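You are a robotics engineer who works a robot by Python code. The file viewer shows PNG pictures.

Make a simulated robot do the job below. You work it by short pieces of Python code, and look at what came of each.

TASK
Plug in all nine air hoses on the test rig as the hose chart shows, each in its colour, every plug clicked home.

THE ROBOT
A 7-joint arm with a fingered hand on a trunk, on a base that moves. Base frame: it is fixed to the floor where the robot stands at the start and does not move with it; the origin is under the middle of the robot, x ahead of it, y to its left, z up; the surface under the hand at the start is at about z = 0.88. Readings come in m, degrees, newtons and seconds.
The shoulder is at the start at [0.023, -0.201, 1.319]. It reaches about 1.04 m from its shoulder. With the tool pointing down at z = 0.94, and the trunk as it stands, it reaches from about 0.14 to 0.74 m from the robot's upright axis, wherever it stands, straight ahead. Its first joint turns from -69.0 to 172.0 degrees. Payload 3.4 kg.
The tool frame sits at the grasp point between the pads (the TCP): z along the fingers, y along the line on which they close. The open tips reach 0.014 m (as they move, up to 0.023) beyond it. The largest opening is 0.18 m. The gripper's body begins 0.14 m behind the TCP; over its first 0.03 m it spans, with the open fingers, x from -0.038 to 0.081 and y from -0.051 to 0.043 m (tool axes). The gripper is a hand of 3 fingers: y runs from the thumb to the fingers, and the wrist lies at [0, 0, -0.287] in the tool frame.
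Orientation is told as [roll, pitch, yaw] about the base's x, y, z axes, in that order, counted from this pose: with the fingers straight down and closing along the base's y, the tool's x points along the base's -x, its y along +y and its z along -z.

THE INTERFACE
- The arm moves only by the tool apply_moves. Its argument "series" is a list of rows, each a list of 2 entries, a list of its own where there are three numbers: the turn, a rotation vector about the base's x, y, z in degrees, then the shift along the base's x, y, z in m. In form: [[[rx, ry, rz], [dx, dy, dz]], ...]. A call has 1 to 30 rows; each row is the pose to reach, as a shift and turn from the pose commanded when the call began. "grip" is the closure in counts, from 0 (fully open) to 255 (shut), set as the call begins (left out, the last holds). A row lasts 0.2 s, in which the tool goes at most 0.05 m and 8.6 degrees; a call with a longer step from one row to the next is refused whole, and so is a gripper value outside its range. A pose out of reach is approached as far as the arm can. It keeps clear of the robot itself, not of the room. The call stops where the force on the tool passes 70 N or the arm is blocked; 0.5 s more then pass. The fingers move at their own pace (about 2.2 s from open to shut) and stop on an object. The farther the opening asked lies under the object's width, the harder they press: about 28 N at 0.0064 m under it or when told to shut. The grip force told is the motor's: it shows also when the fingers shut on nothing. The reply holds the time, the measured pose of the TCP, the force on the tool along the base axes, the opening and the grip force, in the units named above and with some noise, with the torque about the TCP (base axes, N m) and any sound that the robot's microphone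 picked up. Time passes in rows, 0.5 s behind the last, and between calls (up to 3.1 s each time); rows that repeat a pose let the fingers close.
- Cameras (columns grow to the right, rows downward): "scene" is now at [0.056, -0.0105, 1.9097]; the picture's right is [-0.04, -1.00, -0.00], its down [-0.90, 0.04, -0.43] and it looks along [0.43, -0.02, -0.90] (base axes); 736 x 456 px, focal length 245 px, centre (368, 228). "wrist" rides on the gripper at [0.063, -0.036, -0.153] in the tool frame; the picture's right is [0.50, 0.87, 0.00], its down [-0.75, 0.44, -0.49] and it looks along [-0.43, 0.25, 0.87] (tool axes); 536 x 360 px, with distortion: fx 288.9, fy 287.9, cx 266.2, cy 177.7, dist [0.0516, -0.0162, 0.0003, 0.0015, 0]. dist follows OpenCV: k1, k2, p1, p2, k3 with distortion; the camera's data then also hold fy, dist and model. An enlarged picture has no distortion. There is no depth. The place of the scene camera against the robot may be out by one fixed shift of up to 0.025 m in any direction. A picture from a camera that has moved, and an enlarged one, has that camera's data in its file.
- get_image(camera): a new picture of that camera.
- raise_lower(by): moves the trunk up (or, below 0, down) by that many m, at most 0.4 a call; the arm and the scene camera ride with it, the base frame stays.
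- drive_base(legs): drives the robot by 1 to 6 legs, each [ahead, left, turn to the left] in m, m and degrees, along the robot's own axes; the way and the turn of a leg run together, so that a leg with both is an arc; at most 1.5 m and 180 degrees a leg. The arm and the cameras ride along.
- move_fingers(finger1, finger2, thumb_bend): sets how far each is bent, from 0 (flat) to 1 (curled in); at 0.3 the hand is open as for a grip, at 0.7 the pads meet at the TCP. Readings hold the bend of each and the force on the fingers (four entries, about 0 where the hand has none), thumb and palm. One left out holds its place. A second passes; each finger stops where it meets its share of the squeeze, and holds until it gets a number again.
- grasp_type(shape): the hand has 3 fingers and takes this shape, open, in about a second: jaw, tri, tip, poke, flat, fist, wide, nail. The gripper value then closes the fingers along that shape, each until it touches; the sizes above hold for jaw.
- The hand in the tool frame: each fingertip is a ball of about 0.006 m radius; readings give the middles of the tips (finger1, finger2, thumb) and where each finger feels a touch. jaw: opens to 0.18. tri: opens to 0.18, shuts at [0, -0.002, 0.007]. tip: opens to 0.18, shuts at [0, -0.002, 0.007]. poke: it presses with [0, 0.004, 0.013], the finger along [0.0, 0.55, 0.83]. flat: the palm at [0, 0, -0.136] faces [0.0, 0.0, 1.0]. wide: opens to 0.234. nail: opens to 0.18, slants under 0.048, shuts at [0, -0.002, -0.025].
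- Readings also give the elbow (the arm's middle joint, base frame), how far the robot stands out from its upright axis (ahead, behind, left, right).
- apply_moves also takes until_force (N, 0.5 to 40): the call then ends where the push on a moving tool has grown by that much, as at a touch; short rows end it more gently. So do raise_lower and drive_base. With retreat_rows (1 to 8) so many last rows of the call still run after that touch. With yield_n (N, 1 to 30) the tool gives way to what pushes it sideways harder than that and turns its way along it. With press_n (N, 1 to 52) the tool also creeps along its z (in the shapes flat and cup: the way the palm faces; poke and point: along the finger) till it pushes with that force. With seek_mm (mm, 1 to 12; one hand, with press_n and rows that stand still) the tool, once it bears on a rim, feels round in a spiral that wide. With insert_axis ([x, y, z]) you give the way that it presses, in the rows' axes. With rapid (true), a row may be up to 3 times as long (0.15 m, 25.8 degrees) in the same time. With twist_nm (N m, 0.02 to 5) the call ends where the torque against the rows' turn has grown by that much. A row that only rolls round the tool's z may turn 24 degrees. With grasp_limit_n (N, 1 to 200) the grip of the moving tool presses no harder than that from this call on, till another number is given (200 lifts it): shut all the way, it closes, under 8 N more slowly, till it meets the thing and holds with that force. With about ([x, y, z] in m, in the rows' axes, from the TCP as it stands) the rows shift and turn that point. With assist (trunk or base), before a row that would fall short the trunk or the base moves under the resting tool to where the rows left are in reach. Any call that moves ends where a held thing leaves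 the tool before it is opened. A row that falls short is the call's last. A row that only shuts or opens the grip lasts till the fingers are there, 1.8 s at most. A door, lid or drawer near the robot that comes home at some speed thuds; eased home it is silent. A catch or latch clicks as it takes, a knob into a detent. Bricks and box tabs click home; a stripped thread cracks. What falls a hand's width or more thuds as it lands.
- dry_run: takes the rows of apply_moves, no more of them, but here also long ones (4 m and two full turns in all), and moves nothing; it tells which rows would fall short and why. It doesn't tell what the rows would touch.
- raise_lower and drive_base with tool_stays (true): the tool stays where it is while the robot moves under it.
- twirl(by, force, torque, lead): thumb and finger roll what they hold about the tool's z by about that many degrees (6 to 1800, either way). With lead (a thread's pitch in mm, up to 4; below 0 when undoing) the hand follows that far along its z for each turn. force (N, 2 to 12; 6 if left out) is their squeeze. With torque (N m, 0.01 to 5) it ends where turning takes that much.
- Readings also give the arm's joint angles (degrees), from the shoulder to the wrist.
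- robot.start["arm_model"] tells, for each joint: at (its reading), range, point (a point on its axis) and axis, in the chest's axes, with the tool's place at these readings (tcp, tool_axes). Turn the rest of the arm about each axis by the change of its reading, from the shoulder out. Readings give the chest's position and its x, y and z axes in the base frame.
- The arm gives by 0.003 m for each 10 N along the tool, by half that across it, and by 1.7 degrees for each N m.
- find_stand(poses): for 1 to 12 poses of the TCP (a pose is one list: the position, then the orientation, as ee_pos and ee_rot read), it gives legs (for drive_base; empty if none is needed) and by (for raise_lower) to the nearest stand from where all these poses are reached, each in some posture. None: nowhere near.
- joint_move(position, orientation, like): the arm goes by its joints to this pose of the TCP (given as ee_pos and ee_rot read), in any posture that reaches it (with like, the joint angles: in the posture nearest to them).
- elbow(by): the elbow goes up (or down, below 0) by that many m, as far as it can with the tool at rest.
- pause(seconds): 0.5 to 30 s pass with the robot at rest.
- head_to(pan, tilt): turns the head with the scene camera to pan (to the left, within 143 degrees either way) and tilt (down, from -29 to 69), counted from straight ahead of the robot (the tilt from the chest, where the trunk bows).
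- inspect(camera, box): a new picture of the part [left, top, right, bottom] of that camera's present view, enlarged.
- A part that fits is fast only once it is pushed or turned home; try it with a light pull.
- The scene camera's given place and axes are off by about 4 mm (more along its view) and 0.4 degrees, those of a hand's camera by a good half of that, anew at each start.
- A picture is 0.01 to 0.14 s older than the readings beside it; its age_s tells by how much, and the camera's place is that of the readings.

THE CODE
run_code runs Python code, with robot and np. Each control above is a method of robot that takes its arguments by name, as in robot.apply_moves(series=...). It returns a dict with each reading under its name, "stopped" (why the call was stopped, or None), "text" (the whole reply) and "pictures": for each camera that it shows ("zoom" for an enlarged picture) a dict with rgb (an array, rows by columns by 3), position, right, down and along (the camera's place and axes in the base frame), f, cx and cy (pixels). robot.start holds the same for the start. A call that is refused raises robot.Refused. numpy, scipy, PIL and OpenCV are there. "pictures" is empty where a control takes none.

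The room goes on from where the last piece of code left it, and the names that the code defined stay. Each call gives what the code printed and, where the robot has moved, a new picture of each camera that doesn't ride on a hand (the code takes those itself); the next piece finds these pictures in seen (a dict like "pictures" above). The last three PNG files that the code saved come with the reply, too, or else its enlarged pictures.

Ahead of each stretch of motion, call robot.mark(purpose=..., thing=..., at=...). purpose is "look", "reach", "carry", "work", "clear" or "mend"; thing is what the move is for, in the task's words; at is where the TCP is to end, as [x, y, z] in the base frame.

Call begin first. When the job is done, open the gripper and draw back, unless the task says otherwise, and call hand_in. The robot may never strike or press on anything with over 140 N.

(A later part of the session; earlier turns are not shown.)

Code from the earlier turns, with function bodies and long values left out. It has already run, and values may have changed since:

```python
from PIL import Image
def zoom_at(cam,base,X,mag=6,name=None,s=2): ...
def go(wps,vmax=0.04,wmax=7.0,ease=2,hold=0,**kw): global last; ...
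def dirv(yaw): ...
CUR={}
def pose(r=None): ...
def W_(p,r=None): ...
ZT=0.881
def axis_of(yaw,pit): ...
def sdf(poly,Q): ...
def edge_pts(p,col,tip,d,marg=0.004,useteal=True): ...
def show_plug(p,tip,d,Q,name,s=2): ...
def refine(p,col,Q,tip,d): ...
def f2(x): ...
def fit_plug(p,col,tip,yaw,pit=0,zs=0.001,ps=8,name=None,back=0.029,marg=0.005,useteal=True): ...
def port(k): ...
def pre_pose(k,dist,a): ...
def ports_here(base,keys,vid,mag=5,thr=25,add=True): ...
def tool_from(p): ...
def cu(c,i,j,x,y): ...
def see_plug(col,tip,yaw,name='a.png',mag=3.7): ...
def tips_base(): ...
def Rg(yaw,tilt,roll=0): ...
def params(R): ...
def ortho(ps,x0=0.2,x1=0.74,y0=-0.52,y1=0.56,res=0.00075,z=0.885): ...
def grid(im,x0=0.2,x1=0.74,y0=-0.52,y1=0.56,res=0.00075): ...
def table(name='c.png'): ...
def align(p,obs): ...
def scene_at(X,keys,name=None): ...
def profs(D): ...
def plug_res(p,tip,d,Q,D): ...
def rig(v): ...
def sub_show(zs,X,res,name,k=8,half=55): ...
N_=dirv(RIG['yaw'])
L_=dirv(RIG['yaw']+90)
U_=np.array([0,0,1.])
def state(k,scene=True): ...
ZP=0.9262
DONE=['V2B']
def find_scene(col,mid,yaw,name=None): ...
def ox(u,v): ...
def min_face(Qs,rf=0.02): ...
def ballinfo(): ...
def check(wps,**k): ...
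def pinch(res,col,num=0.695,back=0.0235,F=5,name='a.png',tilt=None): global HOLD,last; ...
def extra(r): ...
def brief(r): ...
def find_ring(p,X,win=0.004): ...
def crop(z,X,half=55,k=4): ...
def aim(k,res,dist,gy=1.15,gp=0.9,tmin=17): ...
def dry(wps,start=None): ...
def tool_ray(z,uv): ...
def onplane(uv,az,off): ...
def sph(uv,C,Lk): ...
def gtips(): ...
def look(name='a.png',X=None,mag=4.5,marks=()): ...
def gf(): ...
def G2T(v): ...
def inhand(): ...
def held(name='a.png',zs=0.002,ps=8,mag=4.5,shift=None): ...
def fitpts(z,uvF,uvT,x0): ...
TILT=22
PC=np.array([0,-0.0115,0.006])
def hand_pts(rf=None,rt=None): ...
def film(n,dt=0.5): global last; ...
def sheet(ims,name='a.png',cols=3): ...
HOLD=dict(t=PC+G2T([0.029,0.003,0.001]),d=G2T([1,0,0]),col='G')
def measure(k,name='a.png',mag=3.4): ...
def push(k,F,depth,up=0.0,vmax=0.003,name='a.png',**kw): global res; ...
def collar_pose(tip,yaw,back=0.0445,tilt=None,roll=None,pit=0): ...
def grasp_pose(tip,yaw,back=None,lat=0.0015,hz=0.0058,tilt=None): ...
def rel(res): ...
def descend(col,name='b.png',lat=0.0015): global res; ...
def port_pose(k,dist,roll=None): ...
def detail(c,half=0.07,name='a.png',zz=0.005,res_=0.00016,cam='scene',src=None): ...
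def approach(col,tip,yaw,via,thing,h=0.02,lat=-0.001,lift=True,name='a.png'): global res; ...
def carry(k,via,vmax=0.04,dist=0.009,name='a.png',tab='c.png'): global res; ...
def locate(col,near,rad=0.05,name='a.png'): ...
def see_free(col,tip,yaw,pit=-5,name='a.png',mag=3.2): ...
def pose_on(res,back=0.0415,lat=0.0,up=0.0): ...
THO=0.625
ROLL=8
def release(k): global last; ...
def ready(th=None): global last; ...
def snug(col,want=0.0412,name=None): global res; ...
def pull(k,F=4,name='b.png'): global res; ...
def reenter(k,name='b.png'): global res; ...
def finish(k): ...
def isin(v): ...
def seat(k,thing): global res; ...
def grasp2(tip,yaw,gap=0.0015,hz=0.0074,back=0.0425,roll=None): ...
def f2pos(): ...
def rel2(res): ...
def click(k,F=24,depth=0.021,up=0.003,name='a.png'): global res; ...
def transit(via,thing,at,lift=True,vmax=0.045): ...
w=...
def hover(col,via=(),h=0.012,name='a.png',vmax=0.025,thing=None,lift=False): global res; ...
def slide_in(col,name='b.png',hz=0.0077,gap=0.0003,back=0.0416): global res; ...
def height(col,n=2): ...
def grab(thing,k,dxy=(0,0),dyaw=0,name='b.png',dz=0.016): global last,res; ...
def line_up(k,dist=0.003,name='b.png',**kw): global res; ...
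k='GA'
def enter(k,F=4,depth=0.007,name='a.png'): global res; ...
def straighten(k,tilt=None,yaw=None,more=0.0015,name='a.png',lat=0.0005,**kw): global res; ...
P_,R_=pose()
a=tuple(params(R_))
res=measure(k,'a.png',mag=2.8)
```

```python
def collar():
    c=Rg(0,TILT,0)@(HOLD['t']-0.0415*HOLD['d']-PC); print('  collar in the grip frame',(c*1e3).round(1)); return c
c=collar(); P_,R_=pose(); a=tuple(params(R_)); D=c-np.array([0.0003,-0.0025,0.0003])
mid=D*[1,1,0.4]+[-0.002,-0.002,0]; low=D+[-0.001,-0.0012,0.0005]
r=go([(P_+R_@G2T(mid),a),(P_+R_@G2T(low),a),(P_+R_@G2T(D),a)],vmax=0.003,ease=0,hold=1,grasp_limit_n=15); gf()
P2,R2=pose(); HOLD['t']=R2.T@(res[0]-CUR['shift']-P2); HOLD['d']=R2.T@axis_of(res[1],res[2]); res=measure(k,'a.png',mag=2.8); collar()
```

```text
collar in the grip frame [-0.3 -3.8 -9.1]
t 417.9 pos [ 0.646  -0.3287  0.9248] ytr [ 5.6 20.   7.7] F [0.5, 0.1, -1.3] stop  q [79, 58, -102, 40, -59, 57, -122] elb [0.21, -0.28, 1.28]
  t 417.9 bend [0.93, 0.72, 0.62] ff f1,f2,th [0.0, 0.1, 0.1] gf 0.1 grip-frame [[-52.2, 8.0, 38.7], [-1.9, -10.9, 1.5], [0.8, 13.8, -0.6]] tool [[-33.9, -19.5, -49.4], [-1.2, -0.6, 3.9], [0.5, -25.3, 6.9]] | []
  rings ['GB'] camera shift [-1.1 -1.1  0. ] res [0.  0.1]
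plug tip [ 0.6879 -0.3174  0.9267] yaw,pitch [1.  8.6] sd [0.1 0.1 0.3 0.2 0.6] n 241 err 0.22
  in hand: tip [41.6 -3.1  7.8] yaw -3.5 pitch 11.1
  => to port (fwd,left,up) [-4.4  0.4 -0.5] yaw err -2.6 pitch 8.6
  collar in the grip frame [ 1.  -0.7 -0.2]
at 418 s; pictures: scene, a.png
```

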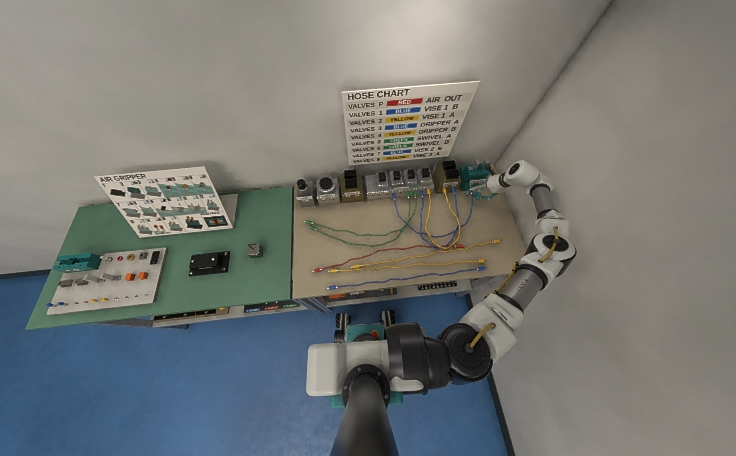

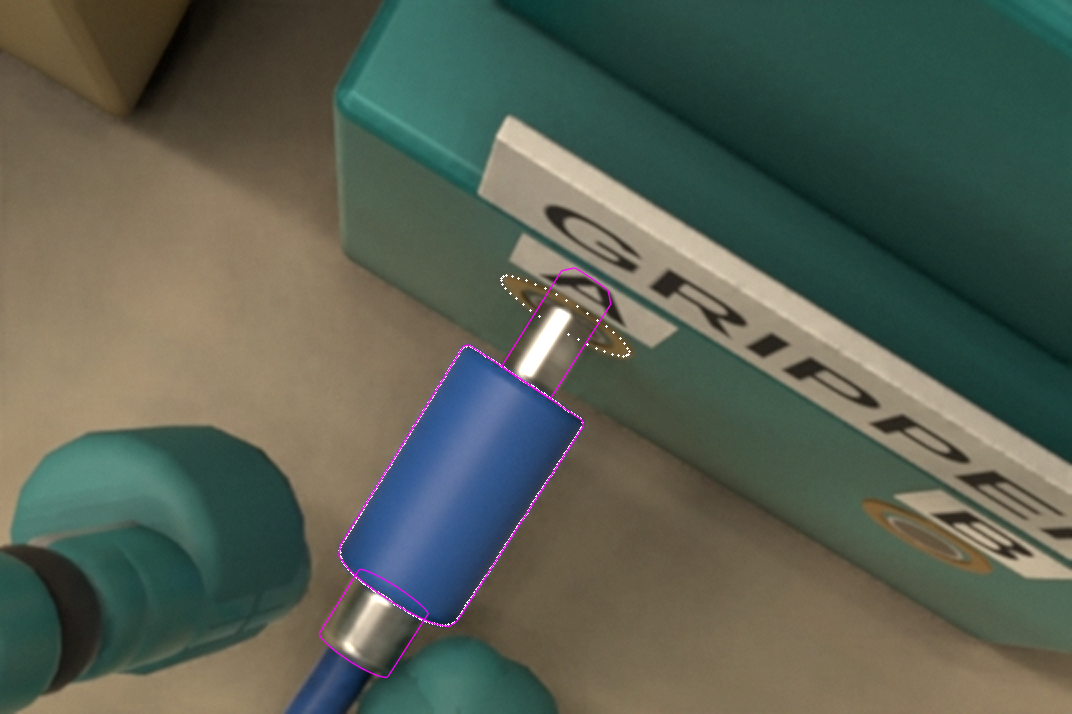

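```python
last=robot.move_fingers(thumb_bend=0.72); gf(); res=measure(k,None,mag=2.8); c=collar()
if abs(c[2])<0.002:
    robot.mark(purpose='work',thing='blue plug into GRIPPER A',at=(port_pose(k,-0.012)[0]).tolist())
    v=straighten(k,tilt=22,more=0.002,lat=0.001,grasp_limit_n=200); collar()
```

```text
t 419.8 bend [0.93, 0.72, 0.67] ff f1,f2,th [0.0, 4.5, 6.6] gf 5.7 grip-frame [[-52.2, 8.0, 38.7], [-0.3, -10.9, 1.4], [1.5, 5.7, -3.1]] tool [[-33.9, -19.5, -49.4], [0.2, -0.6, 4.6], [0.2, -17.2, 9.4]] | ['touch: [-, [-0.0013, -0.004, 0.006], [0.0006, -0.0128, 0.0088]]']
  rings ['GB'] camera shift [ 0.6  0.7 -0. ] res [-0.  -0.1]
plug tip [ 0.6878 -0.3171  0.9272] yaw,pitch [3.5 8.3] sd [0.1 0.1 0.7 0.2 1.2] n 194 err 0.15
  in hand: tip [41.5 -4.1  7.7] yaw -1.0 pitch 10.7
  => to port (fwd,left,up) [-4.2  0.1 -1. ] yaw err -0.0 pitch 8.3
  collar in the grip frame [ 0.8 -3.4 -0. ]
  collar moves [1.6 1.1 5. ]
t 420.7 pos [ 0.6457 -0.3264  0.9294] ytr [ 5.8 22.1  8.1] F [-3.5, 0.7, -0.5] stop  q [79, 60, -101, 44, -59, 55, -121] elb [0.2, -0.29, 1.28]
  t 420.7 bend [0.93, 0.72, 0.67] ff f1,f2,th [0.0, 3.8, 6.3] gf 5.2 grip-frame [[-52.2, 8.0, 38.7], [-1.9, -12.4, 1.0], [0.8, 3.1, -1.3]] tool [[-33.9, -19.5, -49.4], [-1.4, 0.9, 4.4], [0.3, -14.6, 7.5]] | ['touch: [-, [-0.0009, -0.0019, 0.0056], [0.001, -0.0116, 0.0089]]']
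  rings ['GB'] camera shift [-0.8 -0.4 -0. ] res [-0.   0.1]
plug tip [ 0.6879 -0.317   0.9273] yaw,pitch [2.9 4.1] sd [0.1 0.1 0.5 0.2 1.1] n 195 err 0.15
  in hand: tip [41.5 -6.3  2.6] yaw -2.3 pitch 4.3
  => to port (fwd,left,up) [-4.4 -0.  -1.1] yaw err -0.7 pitch 4.1
  collar in the grip frame [ 0.2 -4.7 -0.5]
at 421 s; pictures: scene, a.png
```

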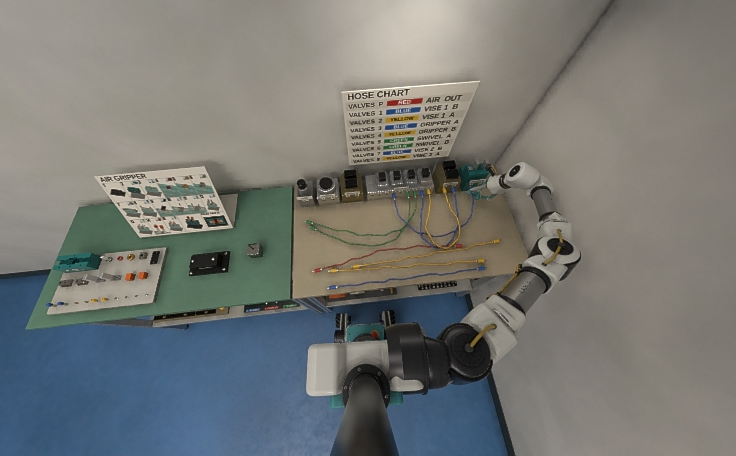

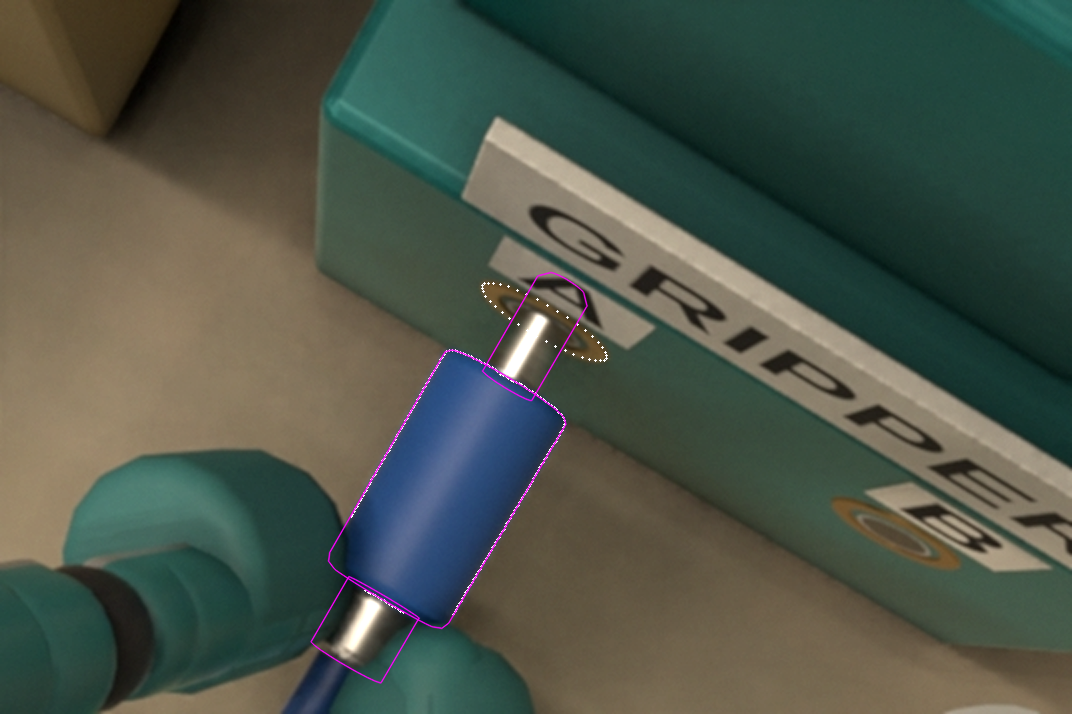

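```python
def firm(k,name=None):
    global last,res
    last=robot.move_fingers(thumb_bend=0.725); gf(); res=measure(k,name,mag=2.8); return collar()
c=firm(k,'c.png')
if abs(c[2])<0.0025:
    res=(res[0],res[1],res[2]-np.degrees((res[0][2]-ZP)/0.04))
    print(finish(k),DONE)
```

```text
t 421.6 bend [0.93, 0.71, 0.69] ff f1,f2,th [0.0, 9.1, 12.4] gf 10.2 grip-frame [[-52.2, 8.0, 38.7], [-0.4, -16.1, 0.8], [1.5, -0.1, -3.3]] tool [[-33.9, -19.5, -49.4], [-0.1, 4.6, 5.1], [0.2, -11.4, 9.6]] | ['touch: [-, [-0.0006, 0.0001, 0.0071], [0.001, -0.0085, 0.0092]]']
  rings ['GB'] camera shift [-0.8 -0.6  0. ] res [0.  0.1]
plug tip [ 0.6888 -0.3173  0.9262] yaw,pitch [6.8 4.3] sd [0.1 0.1 0.5 0.2 1.1] n 192 err 0.14
  in hand: tip [42.2 -6.9  1.4] yaw 1.6 pitch 4.0
  => to port (fwd,left,up) [-5.2  0.4  0. ] yaw err 3.3 pitch 4.3
  collar in the grip frame [ 0.8 -8.  -1.5]
t 424.3 pos [ 0.6597 -0.3221  0.9357] ytr [ 6.6 21.1  8.5] F [0.0, 3.7, 5.0] stop stopped in row 9: the force on the tool changed by as much a q [79, 56, -100, 37, -58, 58, -124] elb [0.22, -0.28, 1.28]
  >> heard: snap
  t 424.3 bend [0.93, 0.69, 0.69] ff f1,f2,th [0.0, 13.6, 14.8] gf 14.0 grip-frame [[-52.2, 8.0, 38.7], [-5.5, -18.8, -2.7], [0.9, -1.7, -1.9]] tool [[-33.9, -19.5, -49.4], [-6.1, 7.3, 6.5], [0.1, -9.8, 8.1]] | ['touch: [-, [-0.0067, 0.0037, 0.0107], [-0.0015, -0.0067, 0.0104]]']
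  rings ['GB'] camera shift [-0.6 -0.1 -0. ] res [-0.  0.]
plug tip [ 0.695  -0.3167  0.9263] yaw,pitch [4.8 1.4] sd [0.1 0.1 0.6 0.3 1.1] n 154 err 0.21
  in hand: tip [ 34.2 -11.5  -3.4] yaw -1.5 pitch 2.5
  => to port (fwd,left,up) [-11.5   0.2  -0.1] yaw err 1.3 pitch 1.4
t 425.3 pos [ 0.6575 -0.3221  0.9343] ytr [ 6.4 21.5  8.6] F [5.0, 3.2, 4.0] stop  q [79, 57, -100, 38, -58, 58, -123] elb [0.22, -0.28, 1.28]
  >> mean force: [3.55, 3.63, 3.99]
  t 425.3 bend [0.93, 0.7, 0.69] ff f1,f2,th [0.0, 13.3, 14.5] gf 14.3 grip-frame [[-52.2, 8.0, 38.7], [-5.1, -18.7, -2.3], [0.8, -0.5, -1.8]] tool [[-33.9, -19.5, -49.4], [-5.6, 7.2, 6.2], [0.1, -11.0, 8.0]] | ['touch: [-, [-0.0046, 0.0039, 0.012], [-0.0002, -0.0084, 0.0099]]']
  rings ['GB'] camera shift [ 0.2 -1.5  0.1] res [0.1 0.1]
plug tip [ 0.6949 -0.3168  0.926 ] yaw,pitch [6.4 2.3] sd [0.1 0.1 0.5 0.3 1.2] n 163 err 0.2
  in hand: tip [ 35.4 -10.1  -2.7] yaw 0.4 pitch 2.8
  => to port (fwd,left,up) [-11.4   0.2   0.2] yaw err 2.9 pitch 2.3
depth after pull 11.4 mm force [5.0, 3.2, 4.0]
True ['V2B', '6', 'V2A', '8', '7', '5', '3', 'GA']
at 425 s; pictures: scene, c.png, b.png, a.png
```

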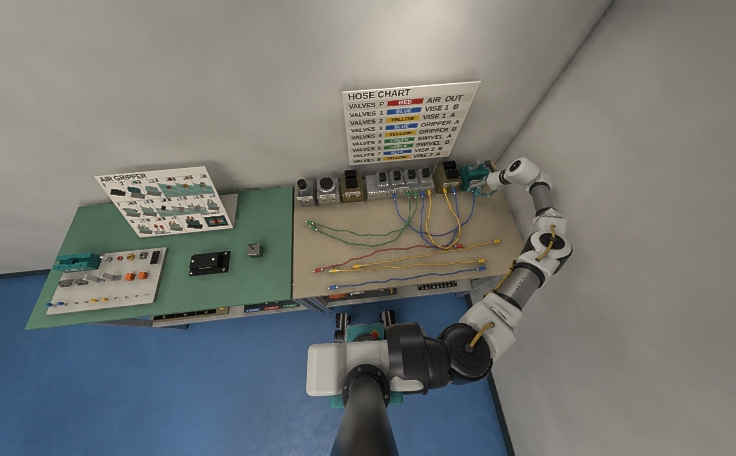

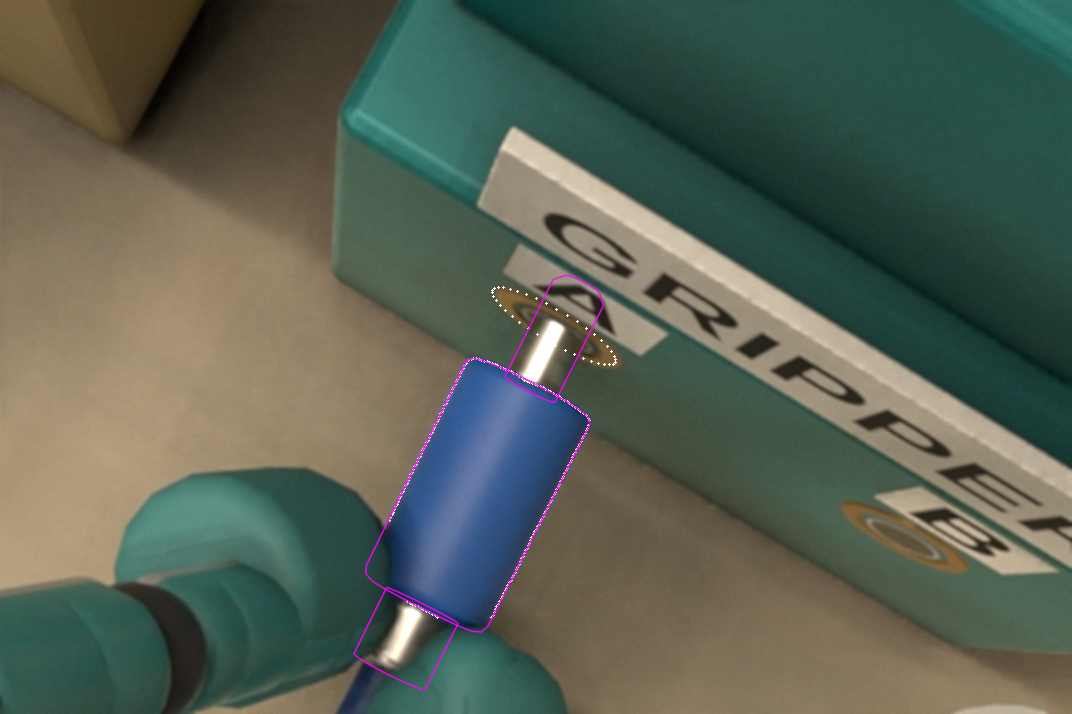

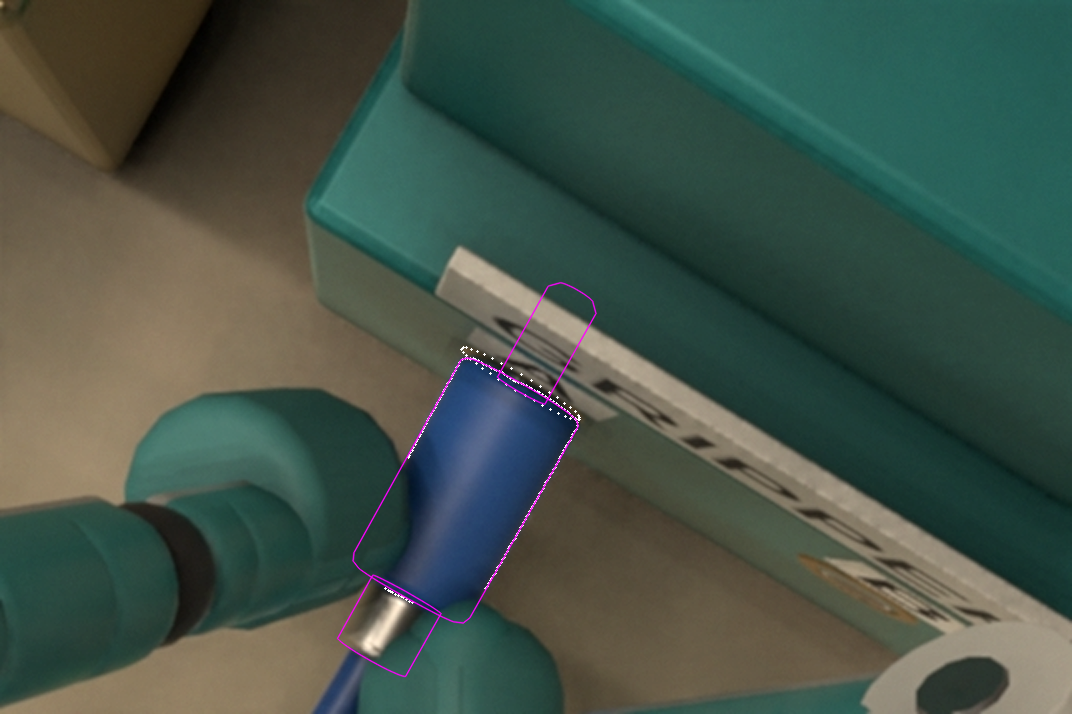

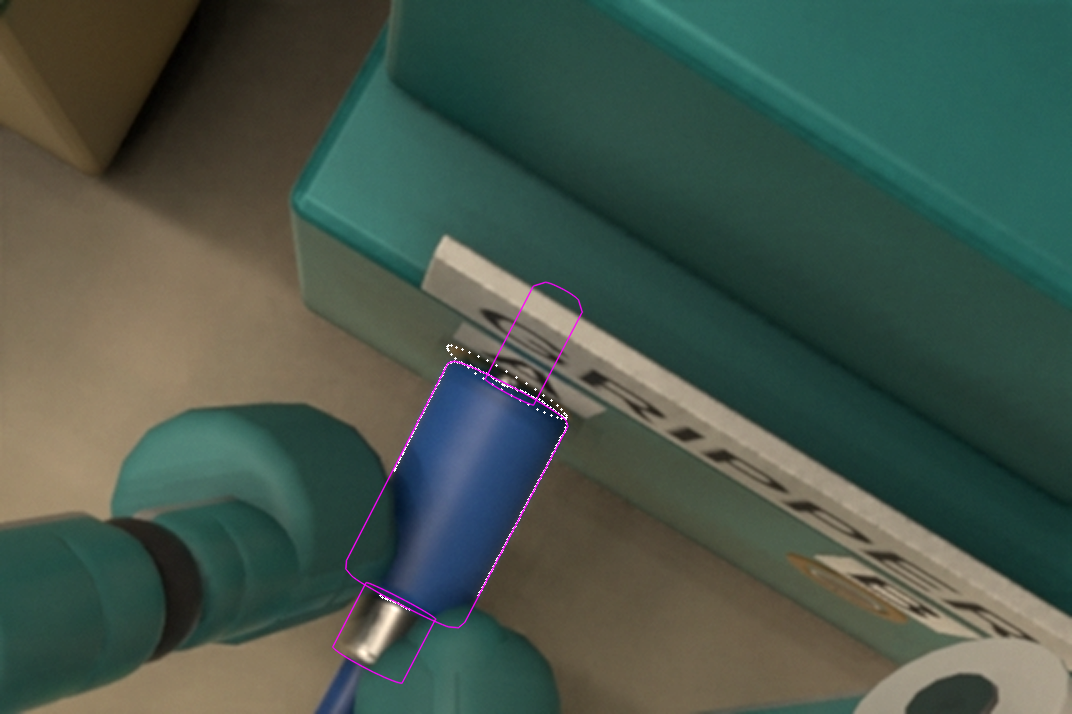

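```python
im=table('c.png'); detail((0.39,-0.2),0.06)
```

```text
at 425 s; pictures: c.png, a.png
```

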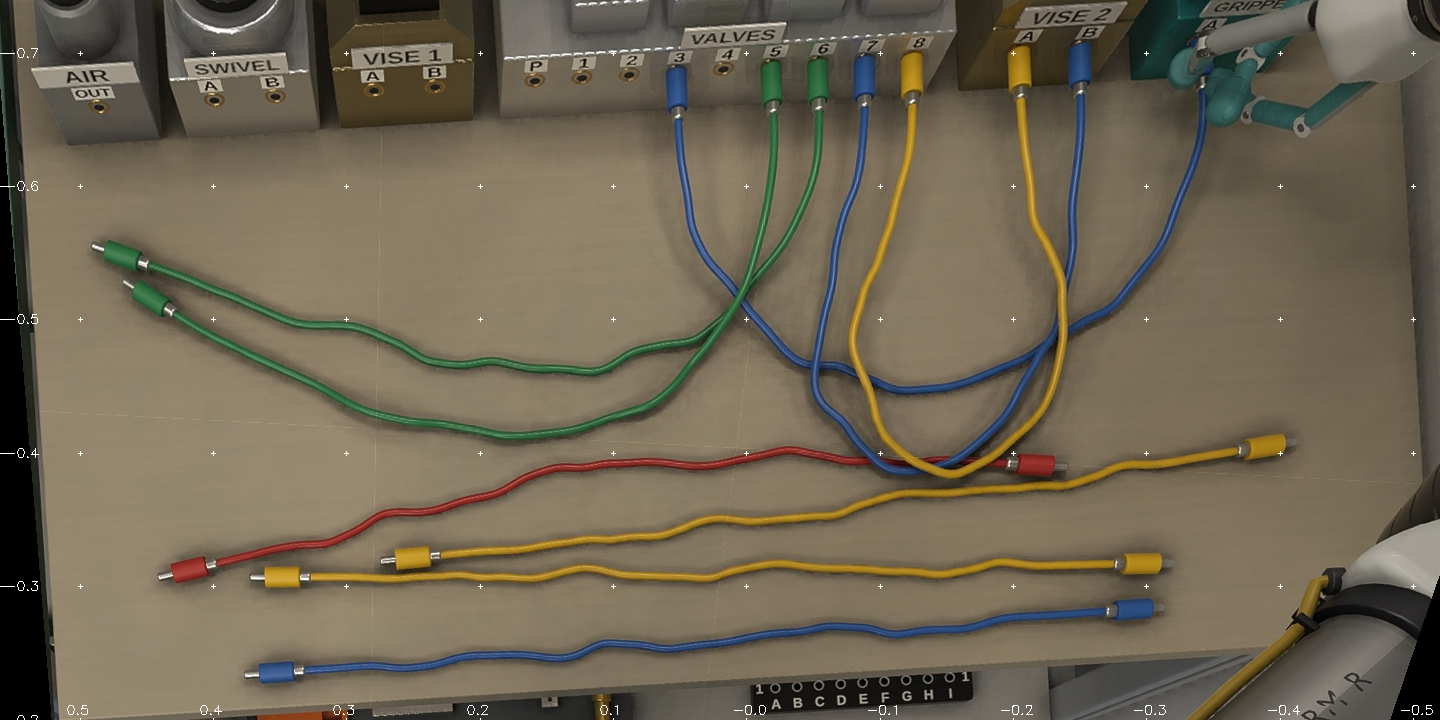

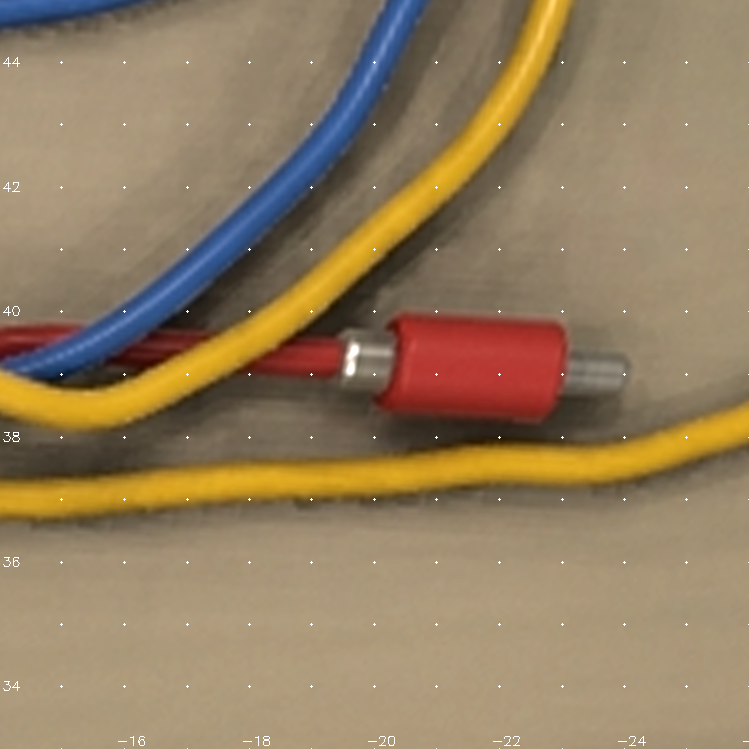

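```python
def hover(col,via=(),h=0.012,name='a.png',vmax=0.025,thing=None,lift=False,rel_k=None,gap=0.003):
    "come to just over and behind the collar and measure the plug from there"
    global res
    P_,R_=pose(); a0=tuple(params(R_)); tip,yaw=res[0],res[1]
    G,a=grasp2(tip,yaw,gap=gap,hz=0.0074+h,back=0.047)
    wps=([(P_-N_*0.008+U_*0.022,a0)] if lift else [])+[(np.array(p[:3],float),(p[3],TILT,p[4] if len(p)>4 else ROLL)) for p in via]
    if via: wps+=[(G+[0,0,0.022]-0.004*dirv(yaw),a)]
    wps+=[(G,a)]
    if not check(wps,vmax=vmax): return False
    if rel_k: release(rel_k)
    if thing: robot.mark(purpose='reach',thing=thing,at=grasp2(tip,yaw)[0].tolist())
    r=go(wps,vmax=vmax,hold=1,grasp_limit_n=15); gf(); HOLD['col']=col
    if r['stopped']: return False
    res=see_plug(col,tip,yaw,name=name,mag=2.8); rel2(res); return True
res=find_scene('R',(0.391,-0.216),-92,'b.png')
hover('R',[(0.585,-0.305,0.985,-15,9),(0.46,-0.225,0.975,-65,14)],h=0.02,thing='red plug for port P',lift=True,rel_k='GA',vmax=0.045)
```

```text
plug tip [ 0.3888 -0.2385  0.8884] yaw,pitch [-93.5   0. ] sd [0.1 0.1 0.1 0.2 0.2] n 321 err 0.57
18 rows; face room 9 mm; every row is in reach
  t 427.6 bend [0.93, 0.72, 0.62] ff f1,f2,th [0.0, 2.2, 0.1] gf 1.6 grip-frame [[-52.2, 8.0, 38.7], [-1.4, -9.6, 1.8], [0.6, 13.3, -1.9]] tool [[-33.9, -19.5, -49.4], [-0.6, -1.9, 3.8], [-0.2, -24.8, 8.0]] | ['touch: [-, [0.0025, -0.0056, 0.0054], -]']
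t 432.4 pos [ 0.378  -0.1888  0.9124] ytr [-93.4  21.9  17.1] F [0.2, 0.4, 0.9] stop  q [88, 75, -111, 122, -130, 81, 63] elb [0.12, -0.34, 1.32]
  t 432.4 bend [0.93, 0.72, 0.62] ff f1,f2,th [0.0, 0.0, 0.0] gf 0.0 grip-frame [[-52.2, 8.0, 38.7], [-0.4, -12.2, 1.5], [0.6, 13.3, -1.9]] tool [[-33.9, -19.5, -49.4], [0.2, 0.7, 4.5], [-0.2, -24.8, 8.0]] | []
plug tip [ 0.3914 -0.2394  0.8897] yaw,pitch [-94.    0.1] sd [0.1 0.1 0.4 0.2 0.6] n 301 err 0.41
  vs finger2: tip ahead 48.2, axis left 16.1 (10.3 = touch), collar above -18.5; f2 height 27.5
at 432 s; pictures: scene, b.png, a.png
```

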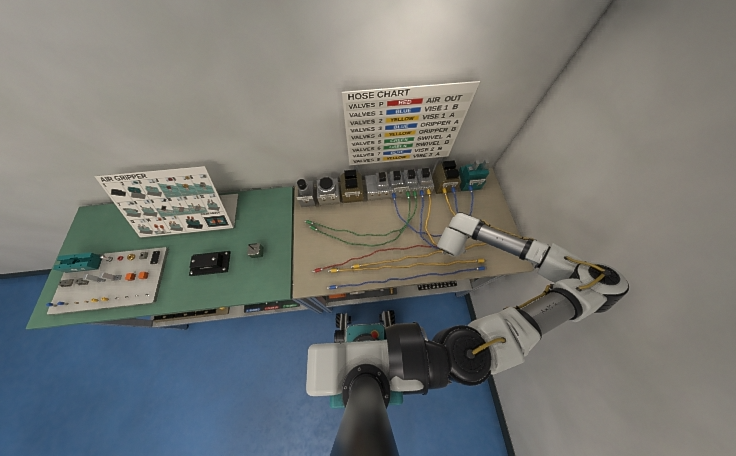

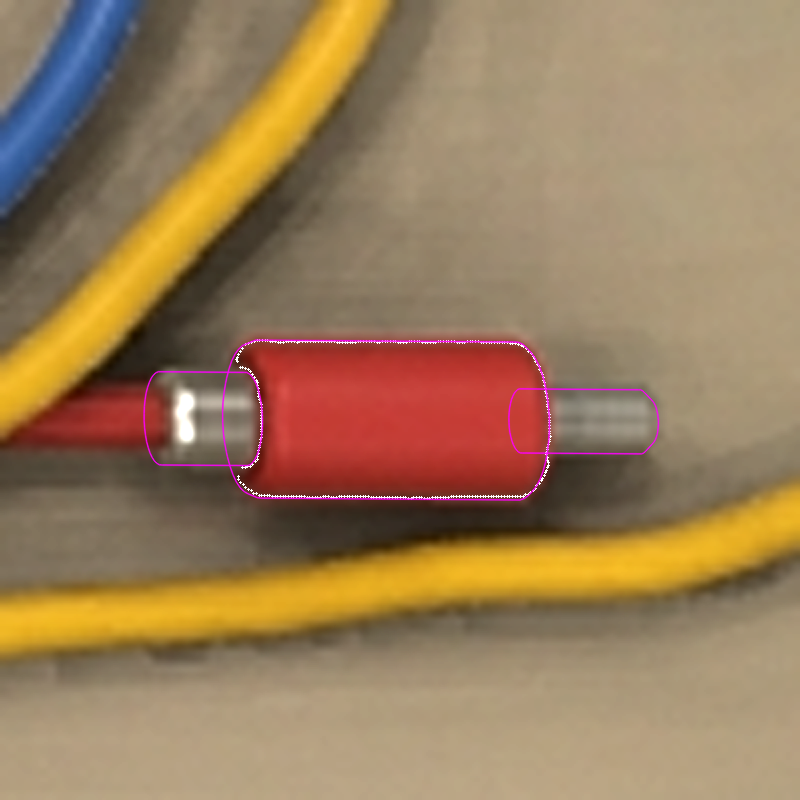

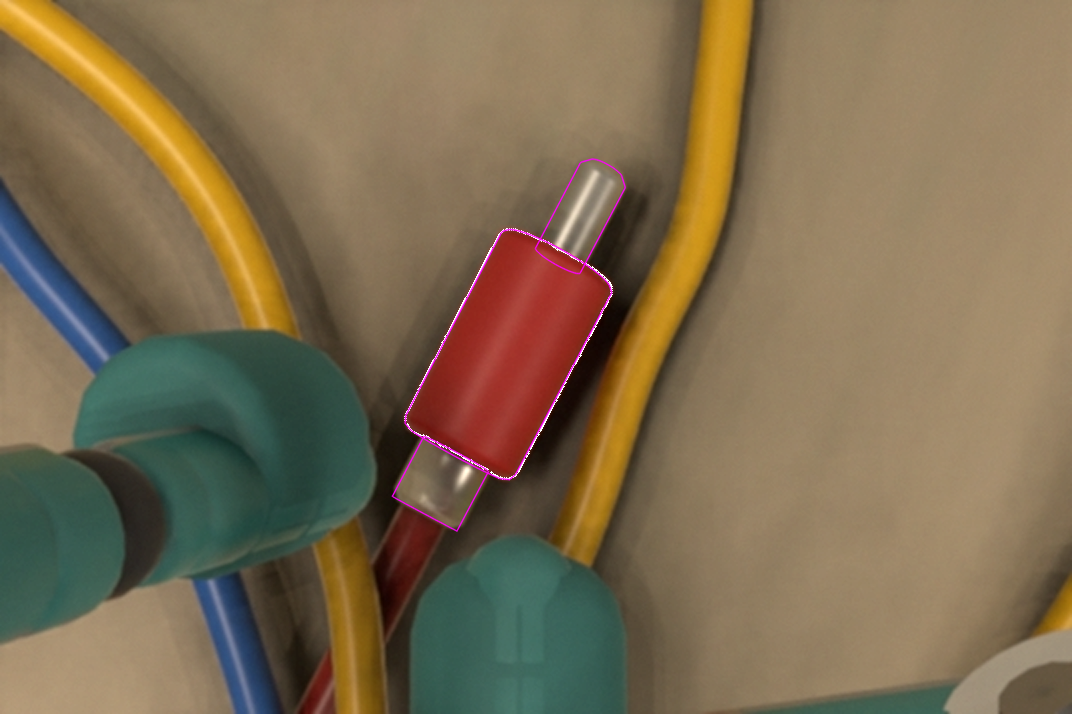

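```python
THR={'B':0.17,'G':0.29,'R':0.45,'Y':0.47}
def cscore(rgb,col):
    c=rgb.astype(np.float32); r,g,b=c[...,0],c[...,1],c[...,2]; m=c.max(-1)+10
    return {'B':(b-np.maximum(r,g))/m,'G':(g-np.maximum(r,b))/m,'R':(r-np.maximum(g,b))/m,'Y':(np.minimum(r,g)-b)/m}[col]-THR[col]
z=CUR['z']
for th in (0.4,0.45,0.5,0.55):
    THR['R']=th; fit_plug(z,'R',res[0],res[1],pit=-1,zs=0.005,ps=0.7,name=None,marg=0.006,back=0.025)
THR['R']=0.45
Image.fromarray(z['rgb']).save('a.png')
```

```text
plug tip [ 0.3912 -0.2392  0.8909] yaw,pitch [-93.9  -0.3] sd [0.1 0.1 0.5 0.2 0.6] n 311 err 0.25
plug tip [ 0.3913 -0.2392  0.8909] yaw,pitch [-93.9  -0.3] sd [0.1 0.1 0.5 0.2 0.6] n 301 err 0.23
plug tip [ 0.3913 -0.2392  0.8908] yaw,pitch [-93.9  -0.3] sd [0.1 0.1 0.5 0.2 0.6] n 299 err 0.21
plug tip [ 0.3913 -0.2392  0.8908] yaw,pitch [-93.8  -0.4] sd [0.1 0.1 0.4 0.2 0.6] n 293 err 0.2
at 432 s; pictures: a.png
```

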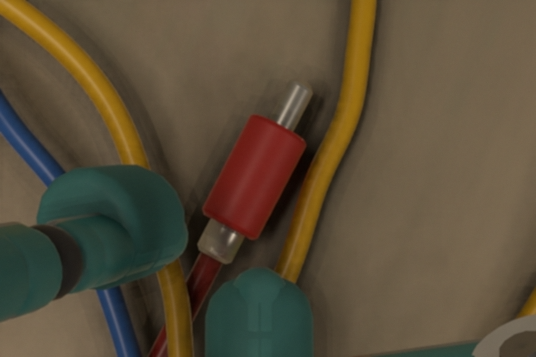

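```python
THR['R']=0.5
def slide_in(col,name='b.png',dz=0.0001,gap=0.0003,back=0.0418,side=0.002,behind=0.0035,F=4):
    global res
    hz=res[0][2]-ZT+dz
    G1,a=grasp2(res[0],res[1],gap=gap+side,hz=hz+0.004,back=back+behind); G,a=grasp2(res[0],res[1],gap=gap,hz=hz,back=back)
    r=go([(G1,a),(G,a)],vmax=0.004,wmax=4,ease=0,hold=1,until_force=F); gf()
    res=see_plug(col,res[0],res[1],name=name,mag=3.0); rel(res); rel2(res)
    v=res[0]-f2pos(); P_,R_=pose()
    return 0.0405<v@dirv(res[1])<0.0435 and 0.008<v@dirv(res[1]+90)<0.0135 and -0.0012<v[2]+0.0003<0.0012 and abs((res[1]-params(R_)[0]+180)%360-180)<7
last=robot.move_fingers(thumb_bend=0.64); gf()
print(slide_in('R',side=0.001,behind=0.002))
```

```text
t 433.3 bend [0.93, 0.72, 0.64] ff f1,f2,th [0.0, 0.0, 0.0] gf 0.0 grip-frame [[-52.2, 8.0, 38.7], [-0.4, -12.2, 1.5], [0.7, 8.5, -2.3]] tool [[-33.9, -19.5, -49.4], [0.2, 0.7, 4.5], [-0.2, -20.0, 8.4]] | []
t 435.0 pos [ 0.3837 -0.1937  0.894 ] ytr [-94.6  21.8  16.7] F [-0.7, -0.2, 1.3] stop  q [86, 73, -111, 119, -131, 79, 64] elb [0.12, -0.33, 1.31]
  t 435.0 bend [0.93, 0.72, 0.64] ff f1,f2,th [0.0, 0.1, 0.0] gf 0.0 grip-frame [[-52.2, 8.0, 38.7], [-0.4, -12.2, 1.5], [0.7, 8.5, -2.3]] tool [[-33.9, -19.5, -49.4], [0.2, 0.7, 4.5], [-0.2, -20.0, 8.4]] | []
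plug tip [ 0.392  -0.2392  0.8901] yaw,pitch [-93.6   0.4] sd [0.1 0.1 0.4 0.3 0.6] n 256 err 0.5
  in hand: tip [42.5 -1.2 -1.4] yaw 1.0 pitch 0.3
  vs finger2: tip ahead 43.5, axis left 10.4 (10.3 = touch), collar above 0.3; f2 height 9.1
False
at 435 s; pictures: scene, b.png
```

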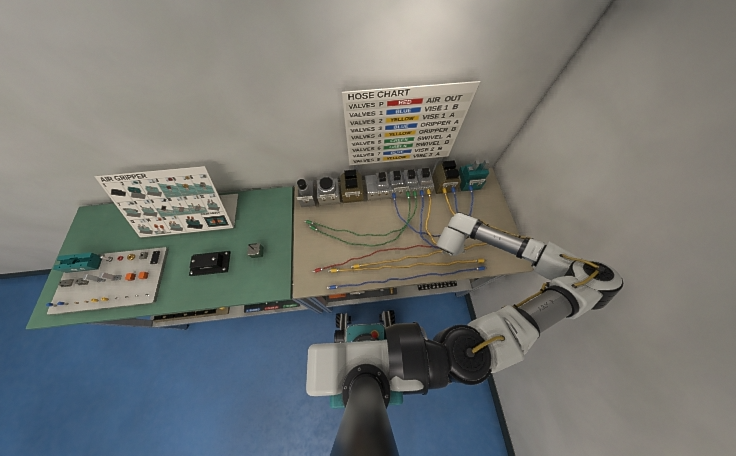

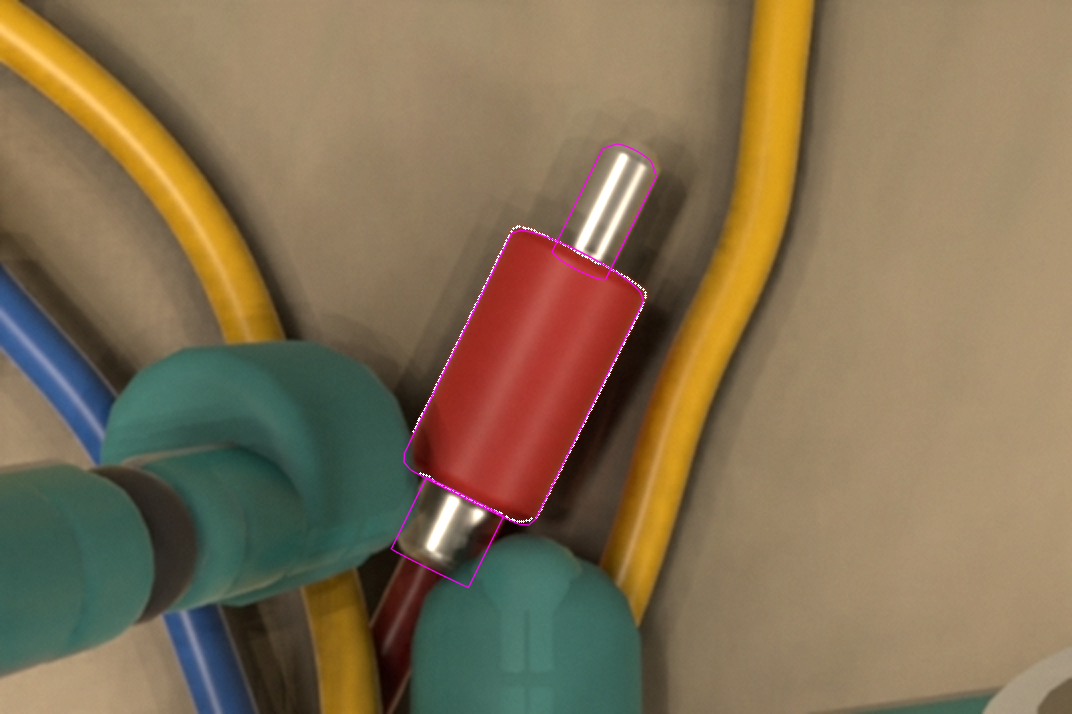

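```python
def height(col,mags=(4.0,)):
    "sleeve's height against finger 2, from its size alone"
    out=[]
    for mag in mags:
        z=W_(zoom_at('wrist',W_(w),res[0]-0.024*dirv(res[1]),mag))
        t,y,pt=fit_plug(z,col,res[0],res[1],pit=-0.7,zs=0.004,ps=0.7,name='a.png',marg=0.006,back=0.025)
        out.append((t-0.025*axis_of(y,pt))[2]-f2pos()[2])
    print('  sleeve centre above finger 2',(np.array(out)*1e3).round(1)); return np.mean(out)
height('R',(2.0,3.0,4.5,5.8))
```

```text
plug tip [ 0.392  -0.2391  0.8909] yaw,pitch [-93.5  -0.3] sd [0.1 0.1 0.5 0.3 0.7] n 215 err 0.13
plug tip [ 0.3918 -0.2391  0.8916] yaw,pitch [-93.7   0.2] sd [0.1 0.1 0.4 0.2 0.6] n 267 err 0.21
plug tip [ 0.3917 -0.239   0.8921] yaw,pitch [-93.6   0.6] sd [0.1 0.1 0.3 0.2 0.6] n 269 err 0.22
plug tip [ 0.3917 -0.239   0.8924] yaw,pitch [-93.7   1.3] sd [0.1 0.  0.3 0.1 0.6] n 254 err 0.35
  sleeve centre above finger 2 [0.9 1.5 1.8 1.7]
at 435 s; pictures: a.png
```

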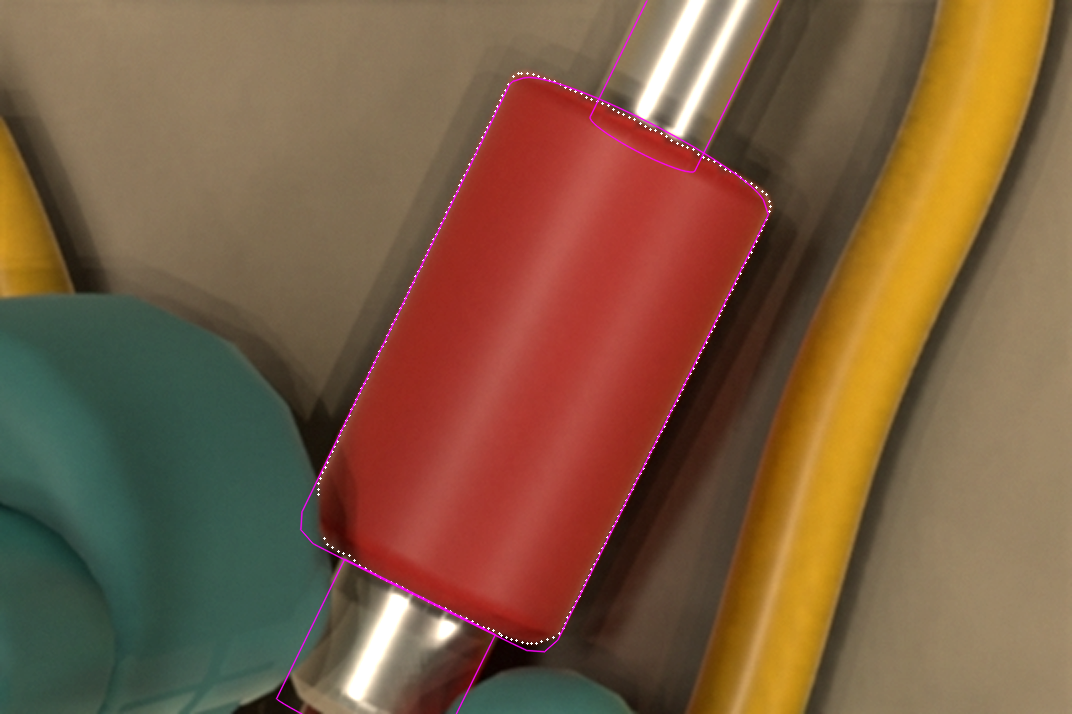

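```python
P_,R_=pose(); a=tuple(params(R_))
r=go([(P_+dirv(res[1])*0.0016+U_*0.0006,a)],vmax=0.004,ease=0); res=see_plug('R',res[0],res[1],name='a.png',mag=3.0); rel(res); rel2(res)
def grab(thing,k,dxy=(0,0),dyaw=0,name='b.png',dz=0.016):
    global last,res
    last=robot.move_fingers(thumb_bend=0.72); gf()
    P_,R_=pose(); a=params(R_)
    robot.mark(purpose='carry',thing=thing,at=(port(k)-N_*0.05).tolist())
    r=go([(P_+[dxy[0],dxy[1],dz],(a[0]+dyaw,a[1],a[2]-3))],vmax=0.007,ease=1); gf()
    HOLD['t']=PC+G2T([0.042,-0.007,-0.001]); HOLD['d']=G2T(axis_of(-4,0)); res=held(name,mag=3.0); c=collar()
    d=Rg(0,TILT,0)@HOLD['d']
    return last['finger forces'][1]>3 and last['finger forces'][4]>3 and not r['stopped'] and c[0]<0.0022 and abs(c[2]+0.0003)<0.0025 and abs(d[1])<0.25
ok=grab('red plug for port P','P',(-0.012,0.0),-2,dz=0.014); print(ok)
```

```text
t 435.6 pos [ 0.3837 -0.1946  0.895 ] ytr [-94.6  21.8  16.7] F [0.8, -0.3, 0.2] stop  q [86, 74, -111, 119, -131, 79, 64] elb [0.13, -0.34, 1.31]
plug tip [ 0.3916 -0.2391  0.8901] yaw,pitch [-93.8  -0.2] sd [0.1 0.1 0.4 0.2 0.7] n 245 err 0.49
  in hand: tip [41.5 -1.9 -2.2] yaw 0.7 pitch -0.2
  vs finger2: tip ahead 42.5, axis left 10.1 (10.3 = touch), collar above -0.6; f2 height 10.1
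  t 436.7 bend [0.93, 0.72, 0.68] ff f1,f2,th [0.0, 5.8, 7.3] gf 6.9 grip-frame [[-52.2, 8.0, 38.7], [-0.7, -14.3, 3.2], [0.9, 1.9, -2.7]] tool [[-33.9, -19.5, -49.4], [0.5, 2.8, 2.8], [-0.2, -13.4, 8.8]] | ['touch: [-, [-0.0009, -0.0003, 0.0104], [0.0013, -0.0103, 0.0102]]']
t 437.9 pos [ 0.3727 -0.1958  0.9072] ytr [-96.3  21.8  14. ] F [0.0, -0.9, 0.2] stop  q [87, 74, -110, 119, -126, 82, 62] elb [0.12, -0.34, 1.32]
  t 437.9 bend [0.93, 0.72, 0.68] ff f1,f2,th [0.0, 5.8, 5.6] gf 5.7 grip-frame [[-52.2, 8.0, 38.7], [-0.4, -13.4, 1.5], [0.9, 1.9, -2.7]] tool [[-33.9, -19.5, -49.4], [0.2, 1.9, 4.5], [-0.2, -13.4, 8.8]] | ['touch: [-, [-0.0022, -0.001, 0.0101], [-0.0002, -0.0099, 0.0105]]']
plug tip [ 0.3717 -0.2404  0.9049] yaw,pitch [-101.4    6.4] sd [0.1 0.1 0.6 0.2 1.2] n 218 err 0.14
  in hand: tip [42.2 -8.3  2.6] yaw -3.4 pitch 7.6
  collar in the grip frame [ 1.2 -5.8 -2.9]
False
at 438 s; pictures: scene, a.png, b.png
```

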